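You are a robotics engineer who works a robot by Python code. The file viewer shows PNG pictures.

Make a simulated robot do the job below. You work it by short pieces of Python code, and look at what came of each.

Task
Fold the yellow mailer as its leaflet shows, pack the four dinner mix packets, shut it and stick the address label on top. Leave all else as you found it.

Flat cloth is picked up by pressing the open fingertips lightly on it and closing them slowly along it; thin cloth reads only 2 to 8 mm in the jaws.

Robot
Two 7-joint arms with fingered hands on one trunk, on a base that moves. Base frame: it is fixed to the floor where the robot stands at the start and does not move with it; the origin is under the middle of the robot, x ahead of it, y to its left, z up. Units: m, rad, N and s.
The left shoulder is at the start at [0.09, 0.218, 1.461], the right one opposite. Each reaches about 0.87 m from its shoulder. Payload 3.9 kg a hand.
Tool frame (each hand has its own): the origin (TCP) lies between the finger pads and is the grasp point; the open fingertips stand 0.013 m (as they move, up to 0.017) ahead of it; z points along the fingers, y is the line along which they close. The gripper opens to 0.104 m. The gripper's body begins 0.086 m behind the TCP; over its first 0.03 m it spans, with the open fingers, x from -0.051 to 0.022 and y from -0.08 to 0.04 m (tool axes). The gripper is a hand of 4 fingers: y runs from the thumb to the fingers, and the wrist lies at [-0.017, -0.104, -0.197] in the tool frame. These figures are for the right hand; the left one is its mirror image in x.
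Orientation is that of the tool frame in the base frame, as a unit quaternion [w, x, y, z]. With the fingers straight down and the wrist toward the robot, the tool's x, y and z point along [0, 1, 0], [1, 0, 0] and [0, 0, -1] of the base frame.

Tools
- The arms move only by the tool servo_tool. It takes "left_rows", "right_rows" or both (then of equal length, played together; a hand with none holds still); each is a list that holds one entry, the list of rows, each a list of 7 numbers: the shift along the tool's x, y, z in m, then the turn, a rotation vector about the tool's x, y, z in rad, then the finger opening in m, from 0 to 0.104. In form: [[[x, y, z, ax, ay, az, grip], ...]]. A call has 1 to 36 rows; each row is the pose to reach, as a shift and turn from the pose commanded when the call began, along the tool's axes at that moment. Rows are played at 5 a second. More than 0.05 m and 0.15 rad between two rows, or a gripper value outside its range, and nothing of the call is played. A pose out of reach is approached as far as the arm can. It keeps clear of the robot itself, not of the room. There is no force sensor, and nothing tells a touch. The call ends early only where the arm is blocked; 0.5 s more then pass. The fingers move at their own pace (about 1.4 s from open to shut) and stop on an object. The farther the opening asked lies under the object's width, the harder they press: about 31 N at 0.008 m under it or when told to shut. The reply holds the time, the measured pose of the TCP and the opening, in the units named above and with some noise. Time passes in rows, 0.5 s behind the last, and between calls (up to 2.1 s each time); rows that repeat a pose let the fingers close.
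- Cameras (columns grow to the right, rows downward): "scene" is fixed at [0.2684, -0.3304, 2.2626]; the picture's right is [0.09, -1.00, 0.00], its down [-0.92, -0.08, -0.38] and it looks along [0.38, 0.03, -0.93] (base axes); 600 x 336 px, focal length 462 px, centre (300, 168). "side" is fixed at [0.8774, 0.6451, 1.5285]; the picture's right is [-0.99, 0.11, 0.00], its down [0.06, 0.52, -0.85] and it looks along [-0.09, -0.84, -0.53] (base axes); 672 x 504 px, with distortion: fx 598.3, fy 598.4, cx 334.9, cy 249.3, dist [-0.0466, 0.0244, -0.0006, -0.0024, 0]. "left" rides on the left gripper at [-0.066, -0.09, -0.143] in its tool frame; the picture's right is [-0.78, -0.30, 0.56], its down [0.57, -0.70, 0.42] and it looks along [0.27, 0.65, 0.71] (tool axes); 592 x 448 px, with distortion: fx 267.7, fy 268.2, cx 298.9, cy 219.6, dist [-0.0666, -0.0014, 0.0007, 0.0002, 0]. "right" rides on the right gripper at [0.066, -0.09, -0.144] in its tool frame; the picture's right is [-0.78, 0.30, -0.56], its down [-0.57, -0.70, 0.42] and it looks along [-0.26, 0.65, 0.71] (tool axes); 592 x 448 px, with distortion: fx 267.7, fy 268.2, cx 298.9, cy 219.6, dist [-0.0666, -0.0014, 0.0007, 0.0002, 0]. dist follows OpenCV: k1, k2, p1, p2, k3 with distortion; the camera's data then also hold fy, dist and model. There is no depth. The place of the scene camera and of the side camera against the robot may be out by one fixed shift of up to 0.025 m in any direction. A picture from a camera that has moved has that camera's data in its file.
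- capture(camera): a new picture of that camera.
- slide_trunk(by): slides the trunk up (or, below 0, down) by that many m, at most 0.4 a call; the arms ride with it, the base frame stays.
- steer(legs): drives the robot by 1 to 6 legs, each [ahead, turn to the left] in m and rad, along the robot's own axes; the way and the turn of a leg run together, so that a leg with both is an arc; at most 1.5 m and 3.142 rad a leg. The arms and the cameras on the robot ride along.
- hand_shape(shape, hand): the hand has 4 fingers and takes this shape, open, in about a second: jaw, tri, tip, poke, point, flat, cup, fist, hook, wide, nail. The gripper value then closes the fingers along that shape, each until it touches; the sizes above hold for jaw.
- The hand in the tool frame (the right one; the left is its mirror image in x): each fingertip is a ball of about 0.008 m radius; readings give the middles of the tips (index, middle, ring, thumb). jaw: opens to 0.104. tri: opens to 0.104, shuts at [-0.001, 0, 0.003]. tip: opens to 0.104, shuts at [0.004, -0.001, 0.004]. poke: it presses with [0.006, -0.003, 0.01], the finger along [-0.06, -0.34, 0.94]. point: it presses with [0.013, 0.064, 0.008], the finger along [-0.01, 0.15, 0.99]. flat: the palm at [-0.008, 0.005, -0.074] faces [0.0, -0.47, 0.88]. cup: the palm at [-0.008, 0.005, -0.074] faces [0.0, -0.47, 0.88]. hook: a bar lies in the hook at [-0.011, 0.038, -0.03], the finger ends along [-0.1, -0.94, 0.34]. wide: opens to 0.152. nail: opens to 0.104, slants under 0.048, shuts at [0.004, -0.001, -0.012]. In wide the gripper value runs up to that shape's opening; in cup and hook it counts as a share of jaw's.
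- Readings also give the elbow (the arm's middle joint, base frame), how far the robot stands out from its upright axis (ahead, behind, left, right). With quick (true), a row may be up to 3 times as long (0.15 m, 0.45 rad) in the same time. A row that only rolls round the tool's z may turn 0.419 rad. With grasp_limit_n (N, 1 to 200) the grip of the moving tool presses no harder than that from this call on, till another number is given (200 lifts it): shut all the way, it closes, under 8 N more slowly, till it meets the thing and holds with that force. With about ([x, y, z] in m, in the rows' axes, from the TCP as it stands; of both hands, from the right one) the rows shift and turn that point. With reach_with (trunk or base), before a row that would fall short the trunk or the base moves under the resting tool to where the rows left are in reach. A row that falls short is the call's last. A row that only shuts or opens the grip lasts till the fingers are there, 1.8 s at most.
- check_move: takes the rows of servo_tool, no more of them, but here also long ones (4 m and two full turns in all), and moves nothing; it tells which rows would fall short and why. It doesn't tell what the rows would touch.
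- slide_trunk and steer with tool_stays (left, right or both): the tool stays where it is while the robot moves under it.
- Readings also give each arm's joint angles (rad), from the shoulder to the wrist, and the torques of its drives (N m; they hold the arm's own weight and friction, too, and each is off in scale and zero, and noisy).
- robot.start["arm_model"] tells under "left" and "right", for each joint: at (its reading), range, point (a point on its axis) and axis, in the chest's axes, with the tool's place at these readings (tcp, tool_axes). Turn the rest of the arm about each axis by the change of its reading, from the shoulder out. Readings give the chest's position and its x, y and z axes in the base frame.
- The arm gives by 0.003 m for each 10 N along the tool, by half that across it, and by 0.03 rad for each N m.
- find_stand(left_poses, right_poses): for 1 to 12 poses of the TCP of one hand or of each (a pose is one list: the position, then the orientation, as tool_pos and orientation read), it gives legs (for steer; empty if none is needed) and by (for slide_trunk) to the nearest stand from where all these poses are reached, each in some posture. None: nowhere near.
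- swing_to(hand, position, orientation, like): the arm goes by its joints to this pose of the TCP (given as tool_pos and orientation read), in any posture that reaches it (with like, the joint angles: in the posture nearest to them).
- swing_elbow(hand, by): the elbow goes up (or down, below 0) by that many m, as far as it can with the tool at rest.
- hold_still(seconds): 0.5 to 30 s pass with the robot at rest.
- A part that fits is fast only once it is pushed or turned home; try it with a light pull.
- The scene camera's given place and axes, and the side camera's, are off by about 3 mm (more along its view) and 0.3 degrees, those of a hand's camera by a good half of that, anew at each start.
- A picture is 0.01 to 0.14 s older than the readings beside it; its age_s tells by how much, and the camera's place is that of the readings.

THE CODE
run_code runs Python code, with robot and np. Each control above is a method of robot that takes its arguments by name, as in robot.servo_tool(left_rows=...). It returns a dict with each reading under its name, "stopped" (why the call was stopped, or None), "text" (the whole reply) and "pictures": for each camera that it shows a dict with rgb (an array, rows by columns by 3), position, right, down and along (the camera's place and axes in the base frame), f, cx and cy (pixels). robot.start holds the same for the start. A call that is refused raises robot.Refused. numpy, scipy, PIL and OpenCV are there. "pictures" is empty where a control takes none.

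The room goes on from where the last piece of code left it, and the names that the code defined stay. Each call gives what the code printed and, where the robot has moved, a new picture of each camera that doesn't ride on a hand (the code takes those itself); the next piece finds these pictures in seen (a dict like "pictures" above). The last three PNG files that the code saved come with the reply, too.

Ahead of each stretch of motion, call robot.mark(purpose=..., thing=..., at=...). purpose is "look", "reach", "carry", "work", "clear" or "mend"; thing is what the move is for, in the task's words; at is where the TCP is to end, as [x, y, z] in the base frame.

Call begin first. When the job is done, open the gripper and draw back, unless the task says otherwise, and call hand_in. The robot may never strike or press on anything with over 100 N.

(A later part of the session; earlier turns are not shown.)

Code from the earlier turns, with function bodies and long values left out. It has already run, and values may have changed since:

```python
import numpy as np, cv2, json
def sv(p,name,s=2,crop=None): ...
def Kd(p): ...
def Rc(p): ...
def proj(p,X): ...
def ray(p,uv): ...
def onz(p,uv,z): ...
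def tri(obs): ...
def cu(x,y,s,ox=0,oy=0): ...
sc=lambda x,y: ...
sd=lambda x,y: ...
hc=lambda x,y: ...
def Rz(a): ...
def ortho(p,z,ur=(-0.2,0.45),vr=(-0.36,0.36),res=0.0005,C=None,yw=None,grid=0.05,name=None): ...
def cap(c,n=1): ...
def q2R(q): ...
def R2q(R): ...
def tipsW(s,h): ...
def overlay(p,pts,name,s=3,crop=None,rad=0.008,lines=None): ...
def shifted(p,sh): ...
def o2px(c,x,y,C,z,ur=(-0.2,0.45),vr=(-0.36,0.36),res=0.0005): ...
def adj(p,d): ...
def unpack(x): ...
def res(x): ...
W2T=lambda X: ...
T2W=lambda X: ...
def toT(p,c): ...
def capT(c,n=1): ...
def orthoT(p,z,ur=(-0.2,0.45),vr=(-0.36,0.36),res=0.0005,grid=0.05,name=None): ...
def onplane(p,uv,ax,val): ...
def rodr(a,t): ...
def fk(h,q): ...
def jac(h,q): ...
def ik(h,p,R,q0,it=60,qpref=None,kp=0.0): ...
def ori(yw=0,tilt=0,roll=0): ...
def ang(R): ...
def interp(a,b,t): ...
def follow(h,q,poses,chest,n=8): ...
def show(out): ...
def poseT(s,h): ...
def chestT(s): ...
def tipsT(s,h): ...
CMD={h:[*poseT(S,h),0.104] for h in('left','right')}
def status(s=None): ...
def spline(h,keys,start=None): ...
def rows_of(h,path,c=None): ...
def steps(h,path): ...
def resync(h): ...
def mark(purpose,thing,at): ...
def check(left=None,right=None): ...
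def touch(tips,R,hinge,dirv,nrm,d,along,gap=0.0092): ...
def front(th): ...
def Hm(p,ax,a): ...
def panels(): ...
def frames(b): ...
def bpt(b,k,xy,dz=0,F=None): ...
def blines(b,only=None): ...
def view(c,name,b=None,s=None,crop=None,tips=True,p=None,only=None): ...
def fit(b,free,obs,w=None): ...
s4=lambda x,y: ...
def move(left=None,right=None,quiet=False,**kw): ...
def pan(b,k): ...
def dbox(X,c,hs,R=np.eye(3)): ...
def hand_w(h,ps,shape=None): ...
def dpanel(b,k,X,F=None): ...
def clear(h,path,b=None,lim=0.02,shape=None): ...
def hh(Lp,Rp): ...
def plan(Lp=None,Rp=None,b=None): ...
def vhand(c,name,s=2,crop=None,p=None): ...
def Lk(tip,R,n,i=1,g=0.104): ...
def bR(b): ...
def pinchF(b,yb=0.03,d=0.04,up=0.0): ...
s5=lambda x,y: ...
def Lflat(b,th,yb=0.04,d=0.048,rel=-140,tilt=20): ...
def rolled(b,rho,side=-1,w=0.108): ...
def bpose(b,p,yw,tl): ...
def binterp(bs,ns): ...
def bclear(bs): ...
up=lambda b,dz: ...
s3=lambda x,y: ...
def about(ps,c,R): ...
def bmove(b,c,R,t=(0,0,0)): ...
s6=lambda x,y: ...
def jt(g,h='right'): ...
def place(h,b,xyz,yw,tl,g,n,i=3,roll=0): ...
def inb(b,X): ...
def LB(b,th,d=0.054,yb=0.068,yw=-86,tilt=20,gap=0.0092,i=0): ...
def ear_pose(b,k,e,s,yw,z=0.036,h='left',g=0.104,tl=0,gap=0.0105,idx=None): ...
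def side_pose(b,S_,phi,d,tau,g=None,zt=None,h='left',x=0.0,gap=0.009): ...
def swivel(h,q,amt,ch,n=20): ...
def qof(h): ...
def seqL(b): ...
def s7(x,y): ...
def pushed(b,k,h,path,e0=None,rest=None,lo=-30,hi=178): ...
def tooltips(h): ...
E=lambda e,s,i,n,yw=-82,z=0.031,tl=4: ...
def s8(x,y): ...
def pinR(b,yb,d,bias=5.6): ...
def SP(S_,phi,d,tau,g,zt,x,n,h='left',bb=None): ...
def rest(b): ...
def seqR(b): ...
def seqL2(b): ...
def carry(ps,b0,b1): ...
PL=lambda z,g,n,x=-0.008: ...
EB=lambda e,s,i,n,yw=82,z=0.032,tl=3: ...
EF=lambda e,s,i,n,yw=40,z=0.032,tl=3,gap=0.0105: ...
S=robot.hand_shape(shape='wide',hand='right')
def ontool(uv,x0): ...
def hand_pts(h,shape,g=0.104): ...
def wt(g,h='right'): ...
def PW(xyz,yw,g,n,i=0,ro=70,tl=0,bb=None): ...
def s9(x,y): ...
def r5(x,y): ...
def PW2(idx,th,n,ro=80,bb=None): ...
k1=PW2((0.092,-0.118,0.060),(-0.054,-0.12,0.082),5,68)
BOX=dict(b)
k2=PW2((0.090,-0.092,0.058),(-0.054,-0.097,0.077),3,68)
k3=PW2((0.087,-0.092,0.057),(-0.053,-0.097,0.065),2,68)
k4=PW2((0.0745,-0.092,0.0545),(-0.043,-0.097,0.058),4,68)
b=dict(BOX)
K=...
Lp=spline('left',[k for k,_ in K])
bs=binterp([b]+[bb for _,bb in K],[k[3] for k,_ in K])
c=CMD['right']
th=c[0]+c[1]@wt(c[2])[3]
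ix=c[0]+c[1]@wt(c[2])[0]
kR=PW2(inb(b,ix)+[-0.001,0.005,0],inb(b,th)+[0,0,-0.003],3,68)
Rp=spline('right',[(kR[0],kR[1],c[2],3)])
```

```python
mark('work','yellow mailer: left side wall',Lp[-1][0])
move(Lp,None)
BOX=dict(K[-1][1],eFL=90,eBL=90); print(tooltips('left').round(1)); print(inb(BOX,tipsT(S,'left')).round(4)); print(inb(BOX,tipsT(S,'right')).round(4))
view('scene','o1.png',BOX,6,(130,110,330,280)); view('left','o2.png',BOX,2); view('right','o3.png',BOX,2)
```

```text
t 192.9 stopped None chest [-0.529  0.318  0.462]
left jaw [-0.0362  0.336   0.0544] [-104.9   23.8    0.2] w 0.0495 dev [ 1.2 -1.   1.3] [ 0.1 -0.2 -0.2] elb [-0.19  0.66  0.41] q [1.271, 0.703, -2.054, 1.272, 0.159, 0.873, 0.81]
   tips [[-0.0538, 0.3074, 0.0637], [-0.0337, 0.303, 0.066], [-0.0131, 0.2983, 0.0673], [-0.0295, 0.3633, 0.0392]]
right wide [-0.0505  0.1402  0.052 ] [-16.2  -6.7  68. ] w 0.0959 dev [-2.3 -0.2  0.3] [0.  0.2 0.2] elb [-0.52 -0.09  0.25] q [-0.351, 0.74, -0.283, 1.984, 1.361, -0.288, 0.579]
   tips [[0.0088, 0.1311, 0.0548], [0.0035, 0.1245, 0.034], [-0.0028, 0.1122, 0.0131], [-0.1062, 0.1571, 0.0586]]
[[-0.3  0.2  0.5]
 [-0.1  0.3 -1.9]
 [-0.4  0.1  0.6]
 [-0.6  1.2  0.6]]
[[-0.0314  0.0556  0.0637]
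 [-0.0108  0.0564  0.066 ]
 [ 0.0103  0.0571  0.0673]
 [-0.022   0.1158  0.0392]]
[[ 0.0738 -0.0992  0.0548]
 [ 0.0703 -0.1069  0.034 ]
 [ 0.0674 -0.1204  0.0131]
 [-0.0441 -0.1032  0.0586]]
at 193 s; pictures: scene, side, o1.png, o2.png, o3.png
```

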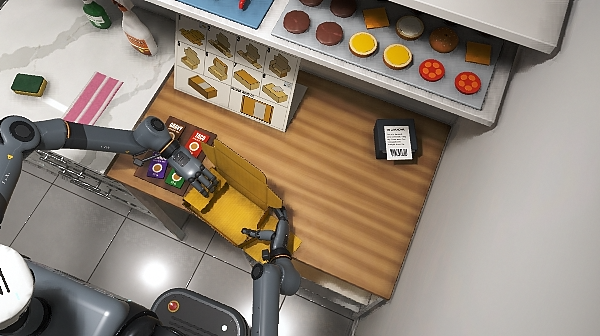

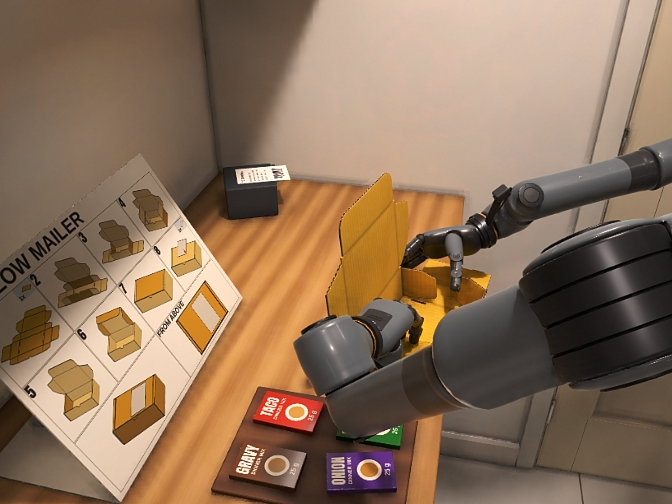

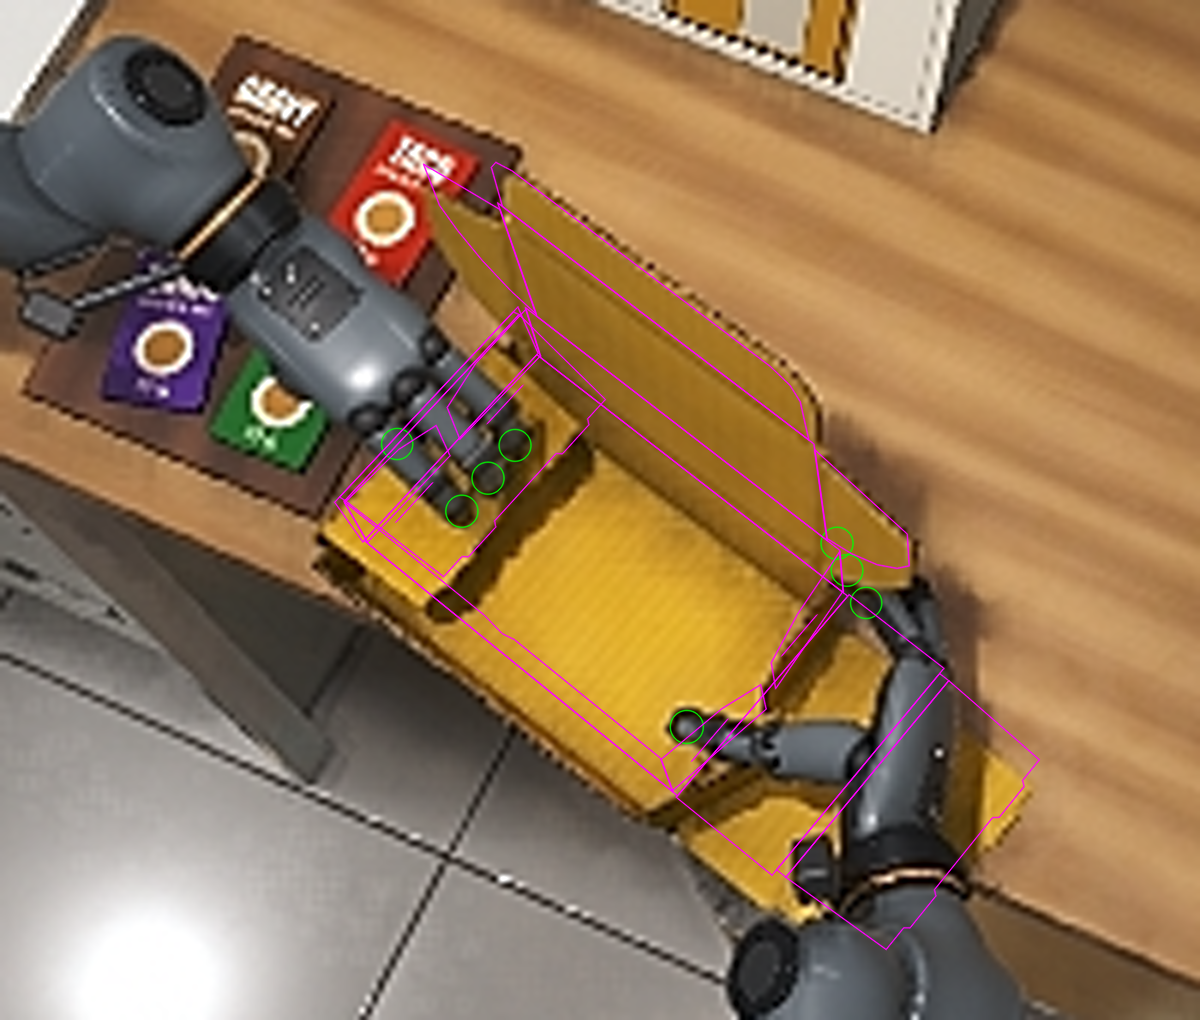

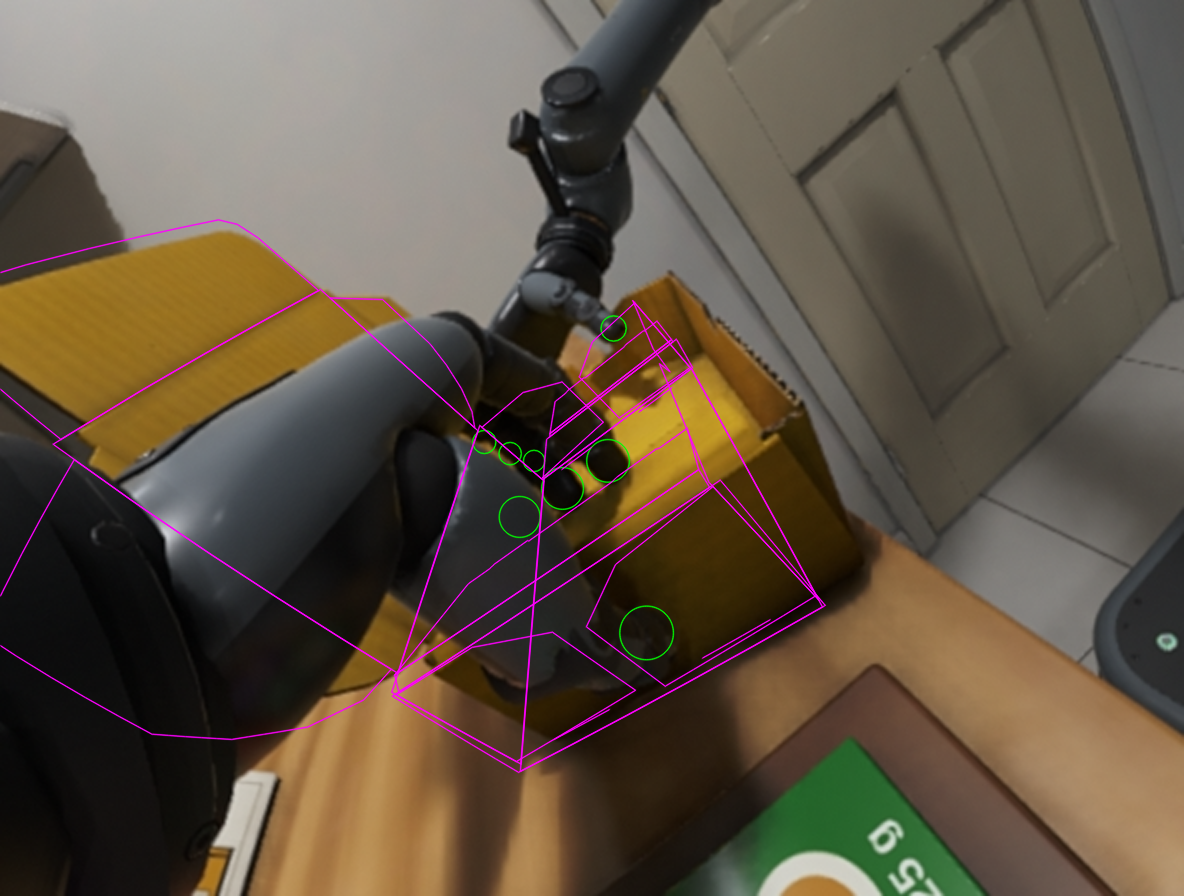

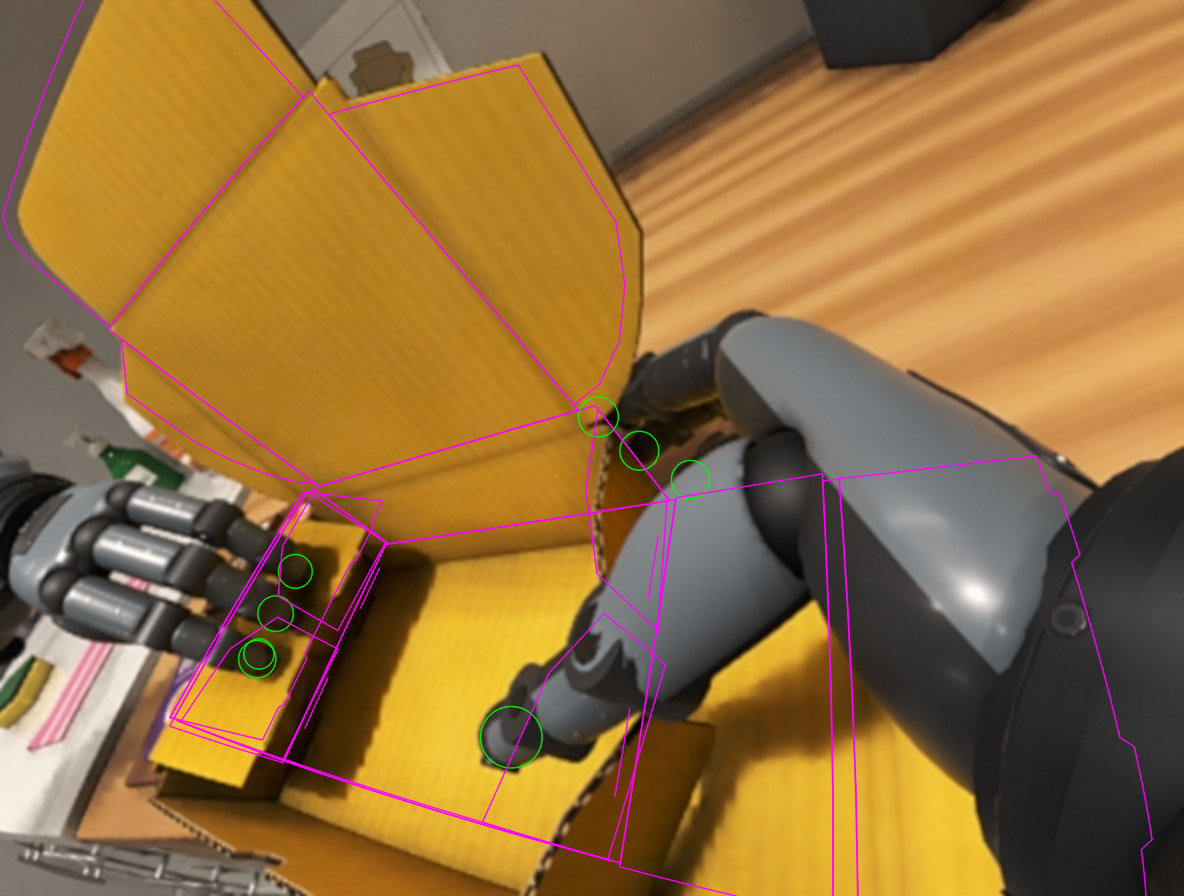

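```python
fit(BOX,['x','y','yaw','B','F','SL','IL'],[('right','lid',(0.258,-0.097),hc(324,78)),('right','lid',(0.258,0.097),hc(118,328)),('right','F',(-0.129,0.105),hc(152,803)),('right','base',(-0.0665,0.105),hc(277,800)),('right','IL',(-0.0605,0.2385),hc(242,785)),('right','IL',(0.0605,0.2385),hc(367,528)),('right','IL',(-0.064,0.177),hc(152,765)),
 ('left','SL',(-0.0675,0.108),hc(866,564)),('left','SL',(-0.0675,0.171),hc(777,440)),('left','F',(-0.129,0.105),hc(803,402)),('left','F',(-0.129,-0.105),hc(670,274)),('scene','IR',(0.0605,-0.2385),s9(1040,788)),('scene','IL',(-0.0605,0.2385),s9(421,605)),('scene','F',(-0.129,-0.105),s9(640,822))])
print(inb(BOX,tipsT(S,'left')).round(4)); print(inb(BOX,tipsT(S,'right')).round(4))
view('right','o1.png',BOX,2); sv(capT('right',4),'o2.png',6,(60,240,240,448)); sv(capT('left',4),'o3.png',5,(270,120,450,310))
```

```text
{'x': -0.0553, 'y': 0.2434, 'yaw': -13.8, 'B': 81.7, 'F': 78.1, 'SL': 84.2, 'IL': 60.0} res [2.1 2.5 3.9 0.5 0.6 0.3 3.8 2.4 0.5 0.2 3.1 1.4 0.2 1.5]
[[-0.0139  0.0626  0.0637]
 [ 0.0067  0.0631  0.066 ]
 [ 0.0278  0.0635  0.0673]
 [-0.0036  0.1226  0.0392]]
[[ 0.089  -0.0937  0.0548]
 [ 0.0854 -0.1014  0.034 ]
 [ 0.0823 -0.1149  0.0131]
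 [-0.0289 -0.096   0.0586]]
at 193 s; pictures: o1.png, o2.png, o3.png
```

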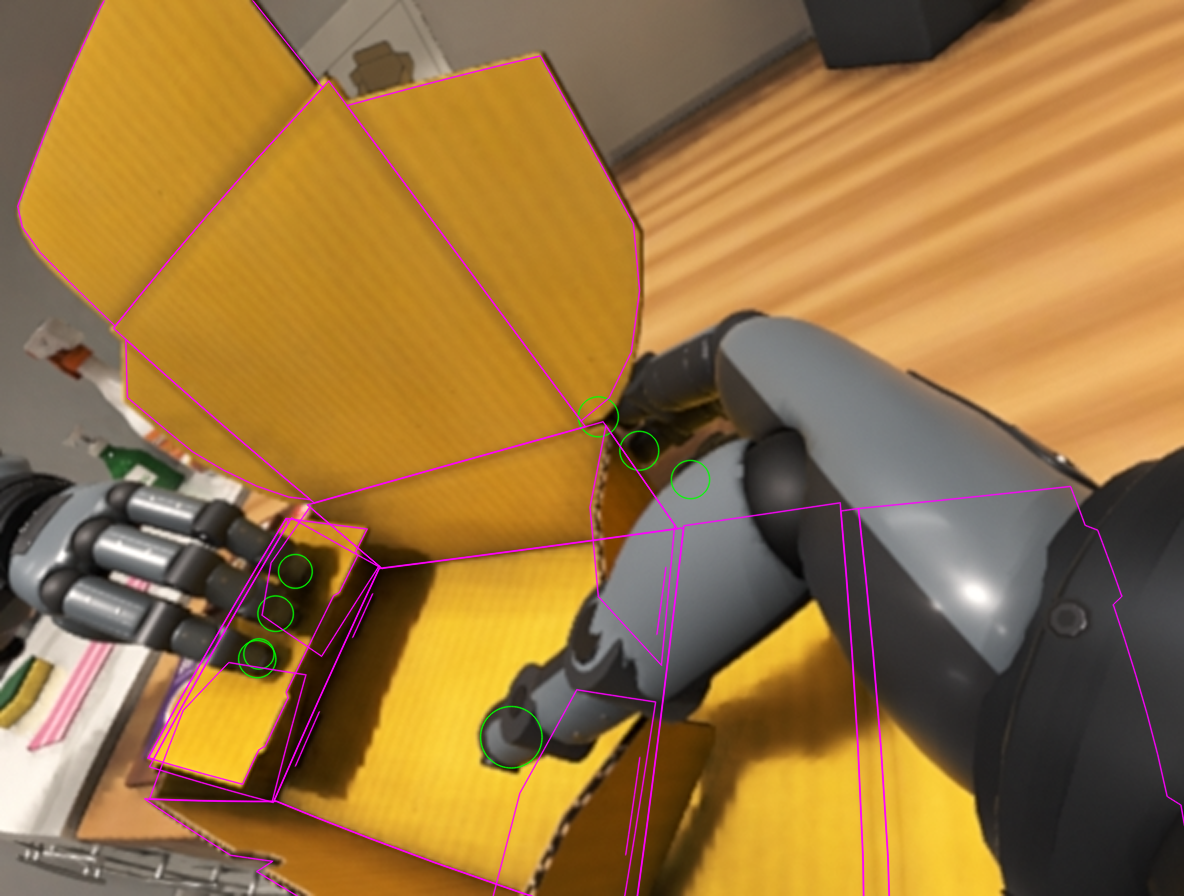

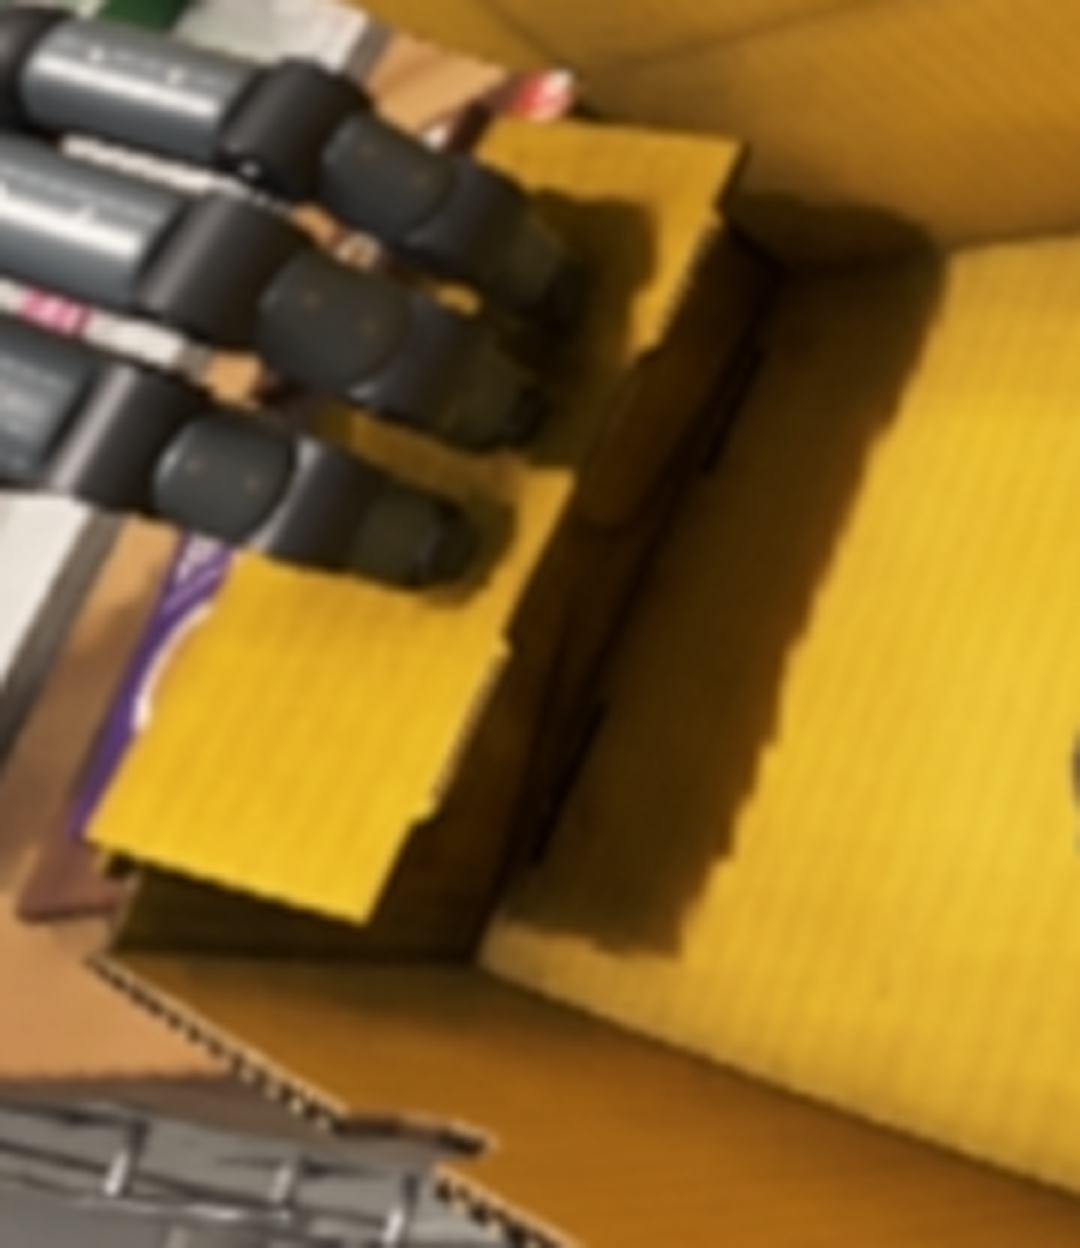

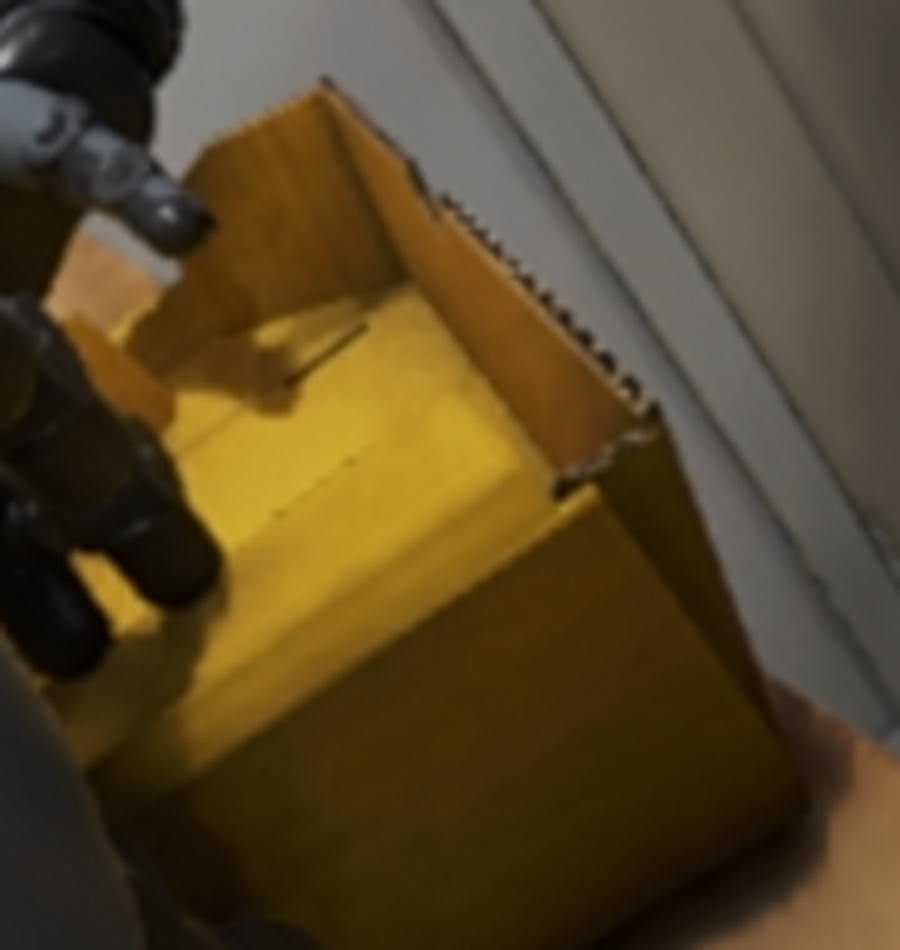

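```python
fit(BOX,['eFR'],[('right','eFR',(-0.069,-0.167),hc(712,735)),('left','eFR',(-0.1245,-0.143),cu(205,150,5,270,120))])
b=dict(BOX)
k0=PW2((0.090,-0.093,0.058),(-0.036,-0.096,0.080),3,68); k1=PW2((0.089,-0.092,0.058),(-0.061,-0.097,0.082),3,68)
k2=PW2((0.087,-0.092,0.057),(-0.061,-0.097,0.066),2,68); k3=PW2((0.077,-0.092,0.055),(-0.052,-0.097,0.053),4,68)
for k in (k0,k1,k2,k3): print(ang(k[1]),round(k[2],4),np.array([inb(b,k[0]+k[1]@t) for t in wt(k[2])]).round(3).tolist())
Rp=spline('right',[k0,k1]); plan(None,Rp,b)
view('scene','o1.png',BOX,6,(130,110,330,280))
```

```text
{'eFR': 62.4} res [3.7 3.2]
[-15.7 -14.7  68. ] 0.1113 [[0.09, -0.093, 0.058], [0.084, -0.101, 0.037], [0.078, -0.114, 0.017], [-0.036, -0.096, 0.08]]
[-14.5 -13.8  68. ] 0.1354 [[0.089, -0.092, 0.058], [0.082, -0.099, 0.035], [0.075, -0.112, 0.014], [-0.061, -0.097, 0.082]]
[-14.6  -8.2  68. ] 0.1317 [[0.087, -0.092, 0.057], [0.082, -0.1, 0.034], [0.078, -0.112, 0.012], [-0.061, -0.097, 0.066]]
[-14.8  -3.9  68. ] 0.1125 [[0.077, -0.092, 0.055], [0.075, -0.1, 0.033], [0.073, -0.113, 0.012], [-0.052, -0.097, 0.053]]
right n 6 steps [0.007 0.069]
  err 0.000 ymin -0.09 marg 0.46
  q [-0.38  0.73 -0.27  2.05  1.21 -0.41  0.8 ] err 0.000 elb [-0.52 -0.09  0.25] wr [-0.2  -0.01  0.14] ymin -0.09 marg 0.46 j4
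every row is in reach
right 
  right near: table 6mm(rtip@5), base 6mm(rtip@5), B 1mm(rtip@5), lid 5mm(itip@5), eFR 5mm(tm@0), eBR 1mm(rtip@5), SR 5mm(rtip@5), wR -2mm(ipip@5), F 17mm(ttip@5)
  hand-hand (np.float64(0.143), 'itip', 'ttip', 0)
at 193 s; pictures: scene, side, o1.png
```

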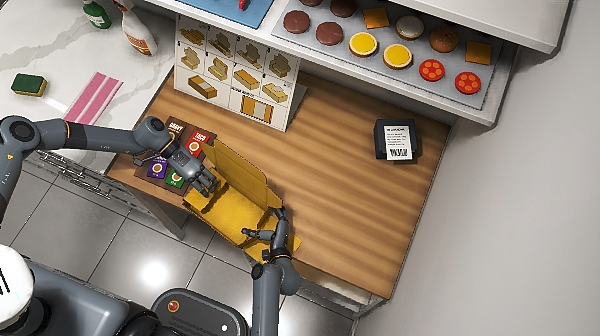

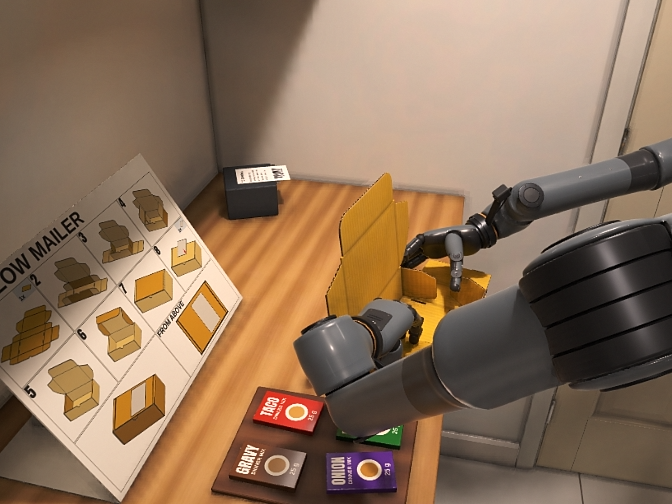

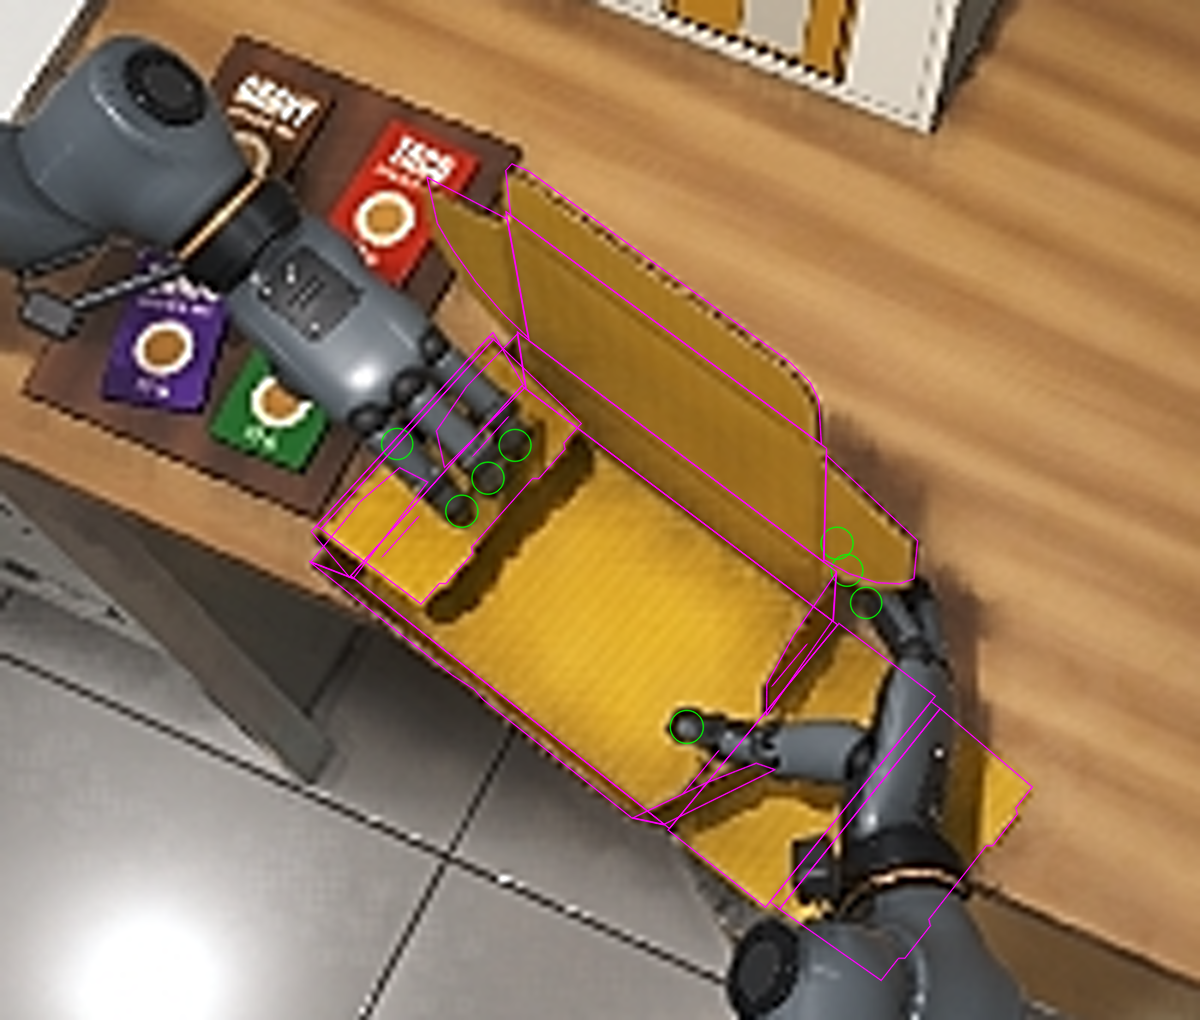

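```python
mark('mend','yellow mailer: front and back walls',Rp[-1][0])
move(None,Rp,grasp_limit_n=20)
BOX['eFR']=76; print(inb(BOX,tipsT(S,'right')).round(4))
view('scene','o1.png',BOX,6,(130,110,330,280)); view('left','o2.png',BOX,2); view('right','o3.png',BOX,2)
```

```text
t 194.6 stopped None chest [-0.529  0.318  0.462]
left jaw [-0.036   0.3358  0.0548] [-104.7   24.     0.3] w 0.0496 dev [ 1.4 -1.3  1.7] [-0.1 -0.2  0. ] elb [-0.19  0.66  0.41] q [1.269, 0.703, -2.053, 1.271, 0.161, 0.874, 0.81]
   tips [[-0.0535, 0.3082, 0.0656], [-0.0344, 0.3024, 0.0649], [-0.0128, 0.2982, 0.0679], [-0.0286, 0.3644, 0.0378]]
right wide [-0.0659  0.1537  0.0606] [-14.9 -13.7  67.8] w 0.1378 dev [-0.9  0.2  0. ] [-0.2 -0.1 -0.3] elb [-0.52 -0.08  0.25] q [-0.387, 0.721, -0.267, 2.058, 1.194, -0.41, 0.808]
   tips [[0.0093, 0.1298, 0.0582], [0.0012, 0.1258, 0.0352], [-0.0078, 0.1149, 0.0137], [-0.1382, 0.1658, 0.081]]
[[ 0.0899 -0.0949  0.0582]
 [ 0.0829 -0.1007  0.0352]
 [ 0.0768 -0.1134  0.0137]
 [-0.062  -0.0951  0.081 ]]
at 195 s; pictures: scene, side, o1.png, o2.png, o3.png
```

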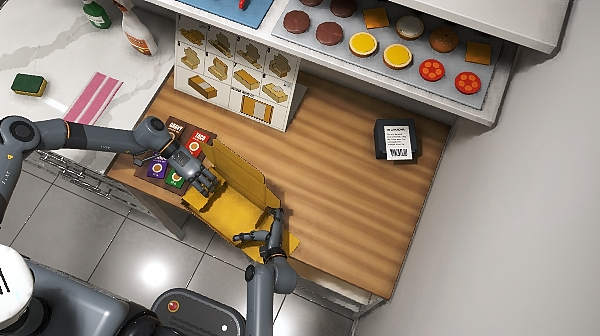

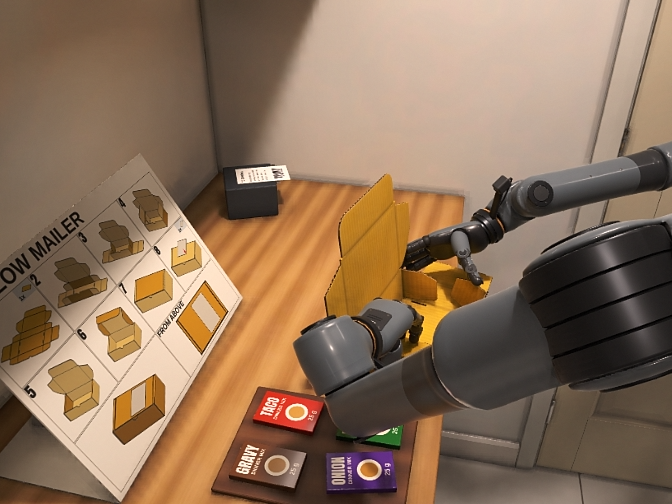

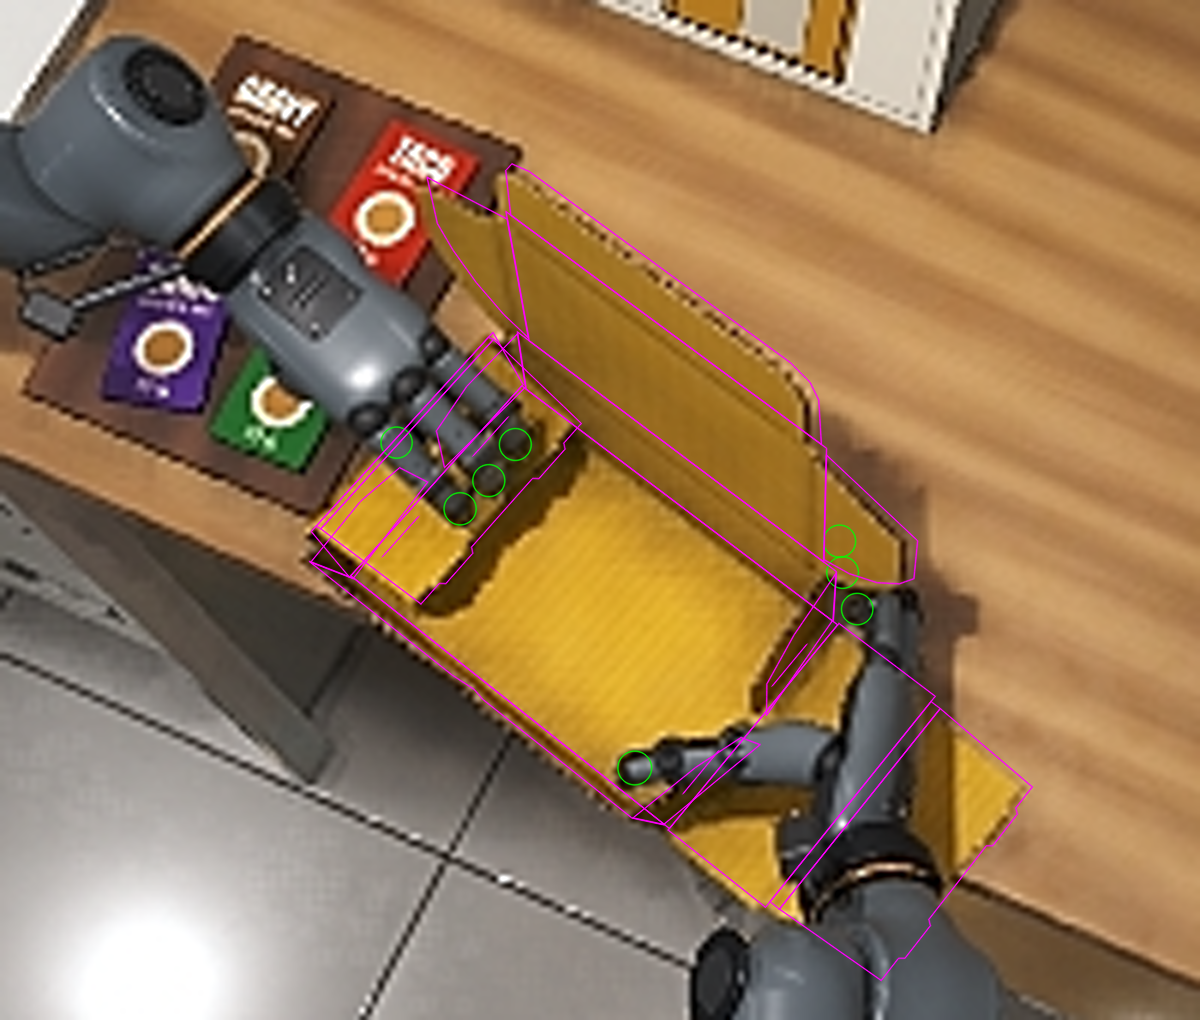

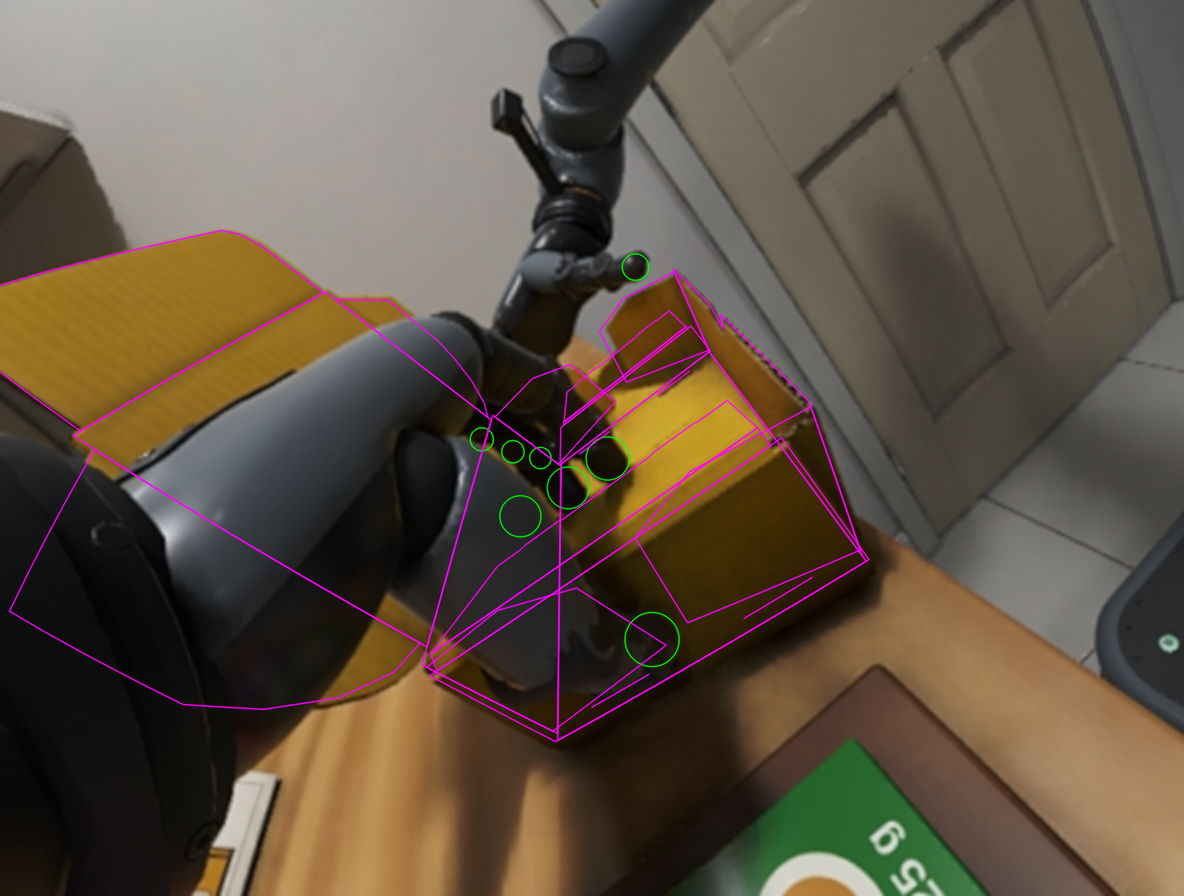

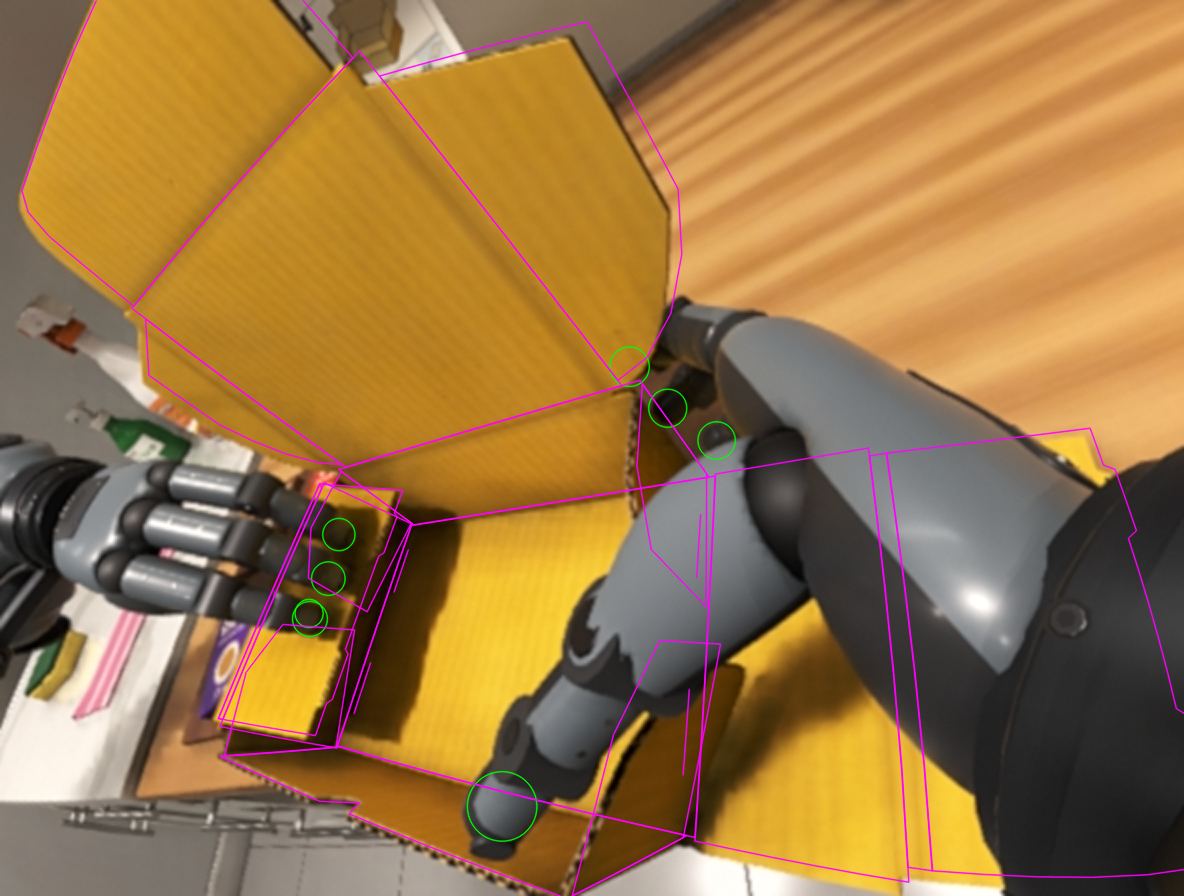

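```python
fit(BOX,['x','y','yaw','B','F','SL','IL','eFR'],[('right','lid',(0.258,-0.097),hc(342,63)),('right','lid',(0.258,0.097),hc(126,313)),('right','F',(-0.129,0.105),hc(220,757)),('right','IL',(-0.0605,0.2385),hc(307,740)),('right','IL',(0.0605,0.2385),hc(394,492)),('right','IL',(-0.064,0.177),hc(214,722)),('right','IR',(0.0605,-0.2385),hc(1083,434)),('right','eFR',(-0.069,-0.167),hc(742,668)),
 ('left','SL',(-0.0675,0.108),hc(870,566)),('left','SL',(-0.0675,0.171),hc(785,445)),('left','F',(-0.129,0.105),hc(808,407)),('left','F',(-0.129,-0.105),hc(675,272)),('scene','IR',(0.0605,-0.2385),s9(1027,784)),('scene','IL',(-0.0605,0.2385),s9(414,602))])
b=dict(BOX); print(inb(b,tipsT(S,'left')).round(4)); print(inb(b,tipsT(S,'right')).round(4))
hI,dI,nI,_=pan(b,'IL'); print('d,n',[((t-hI)@dI,(t-hI)@nI) for t in tipsT(S,'left')[:3].round(4)])
k2=PW2((0.087,-0.097,0.057),(-0.061,-0.101,0.066),2,68); k3=PW2((0.077,-0.097,0.055),(-0.052,-0.101,0.053),4,68)
Rp=spline('right',[k2,k3]); clear('right',Rp[1:2],b); clear('right',Rp[-1:],dict(b,F=89,B=88)); print(k2[2],k3[2])
```

```text
{'x': -0.0555, 'y': 0.2463, 'yaw': -14.2, 'B': 82.8, 'F': 79.2, 'SL': 83.6, 'IL': 58.8, 'eFR': 65.6} res [1.3 0.8 2.3 2.7 1.2 2.3 1.  3.5 1.9 1.1 0.9 1.7 0.6 0.5]
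[[-0.0132  0.0605  0.0656]
 [ 0.0067  0.0595  0.0649]
 [ 0.0287  0.0608  0.0679]
 [-0.0029  0.1211  0.0378]]
[[ 0.0914 -0.0971  0.0582]
 [ 0.0845 -0.1029  0.0352]
 [ 0.0785 -0.1157  0.0137]
 [-0.0604 -0.0984  0.081 ]]
d,n [(np.float64(0.04894811356696562), np.float64(0.011209027603475419)), (np.float64(0.05004602544499593), np.float64(0.010802204525939323)), (np.float64(0.048023871350428626), np.float64(0.01333463687524971))]
  right near: table 4mm(rtip@0), base 8mm(rtip@0), F 8mm(ttip@0), B 2mm(mtip@0), lid 5mm(itip@0), eFR -3mm(td@0), eBR 2mm(mtip@0), SR 5mm(rtip@0), wR 2mm(id@0)
  right near: table 4mm(rtip@0), base 6mm(rtip@0), F 6mm(ttip@0), B -2mm(mtip@0), lid 3mm(itip@0), eFR -6mm(td@0), eBR -2mm(mtip@0), SR 2mm(rtip@0), rR 20mm(rpip@0), wR 4mm(id@0)
0.1317137477946003 0.11245111917623017
at 195 s; pictures: none, as the robot has not moved
```

```python
mark('work','yellow mailer: front and back walls',Rp[-1][0])
move(None,Rp)
BOX.update(F=88,B=88); print(inb(b,tipsT(S,'right')).round(4),S['right_fingertips'])
view('scene','o1.png',BOX,6,(130,110,330,280)); view('left','o2.png',BOX,2); view('right','o3.png',BOX,2)
```

```text
t 196.3 stopped None chest [-0.529  0.318  0.462]
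left jaw [-0.0359  0.336   0.0549] [-104.7   24.     0.3] w 0.0499 dev [ 1.4 -1.1  1.8] [-0.1 -0.2  0. ] elb [-0.19  0.66  0.41] q [1.271, 0.703, -2.053, 1.271, 0.161, 0.874, 0.81]
   tips [[-0.0534, 0.3084, 0.0657], [-0.0344, 0.3026, 0.065], [-0.0127, 0.2985, 0.068], [-0.0282, 0.3644, 0.0389]]
right wide [-0.0698  0.1457  0.0464] [-15.5  -4.   68. ] w 0.1129 dev [-1.3  0.2 -1.6] [0.1 0.2 0.1] elb [-0.52 -0.1   0.26] q [-0.393, 0.785, -0.304, 2.014, 1.517, -0.215, 0.4]
   tips [[-0.0073, 0.1343, 0.0542], [-0.01, 0.127, 0.031], [-0.0143, 0.1144, 0.0105], [-0.1342, 0.1618, 0.0525]]
[[ 0.0742 -0.0968  0.0542]
 [ 0.0734 -0.1045  0.031 ]
 [ 0.0723 -0.1178  0.0105]
 [-0.0556 -0.1012  0.0525]] [[0.0135, 0.0626, 0.0008], [-0.0109, 0.0636, 0.0023], [-0.0349, 0.0643, -0.0024], [0.0007, -0.0666, -0.0021]]
at 197 s; pictures: scene, side, o1.png, o2.png, o3.png
```

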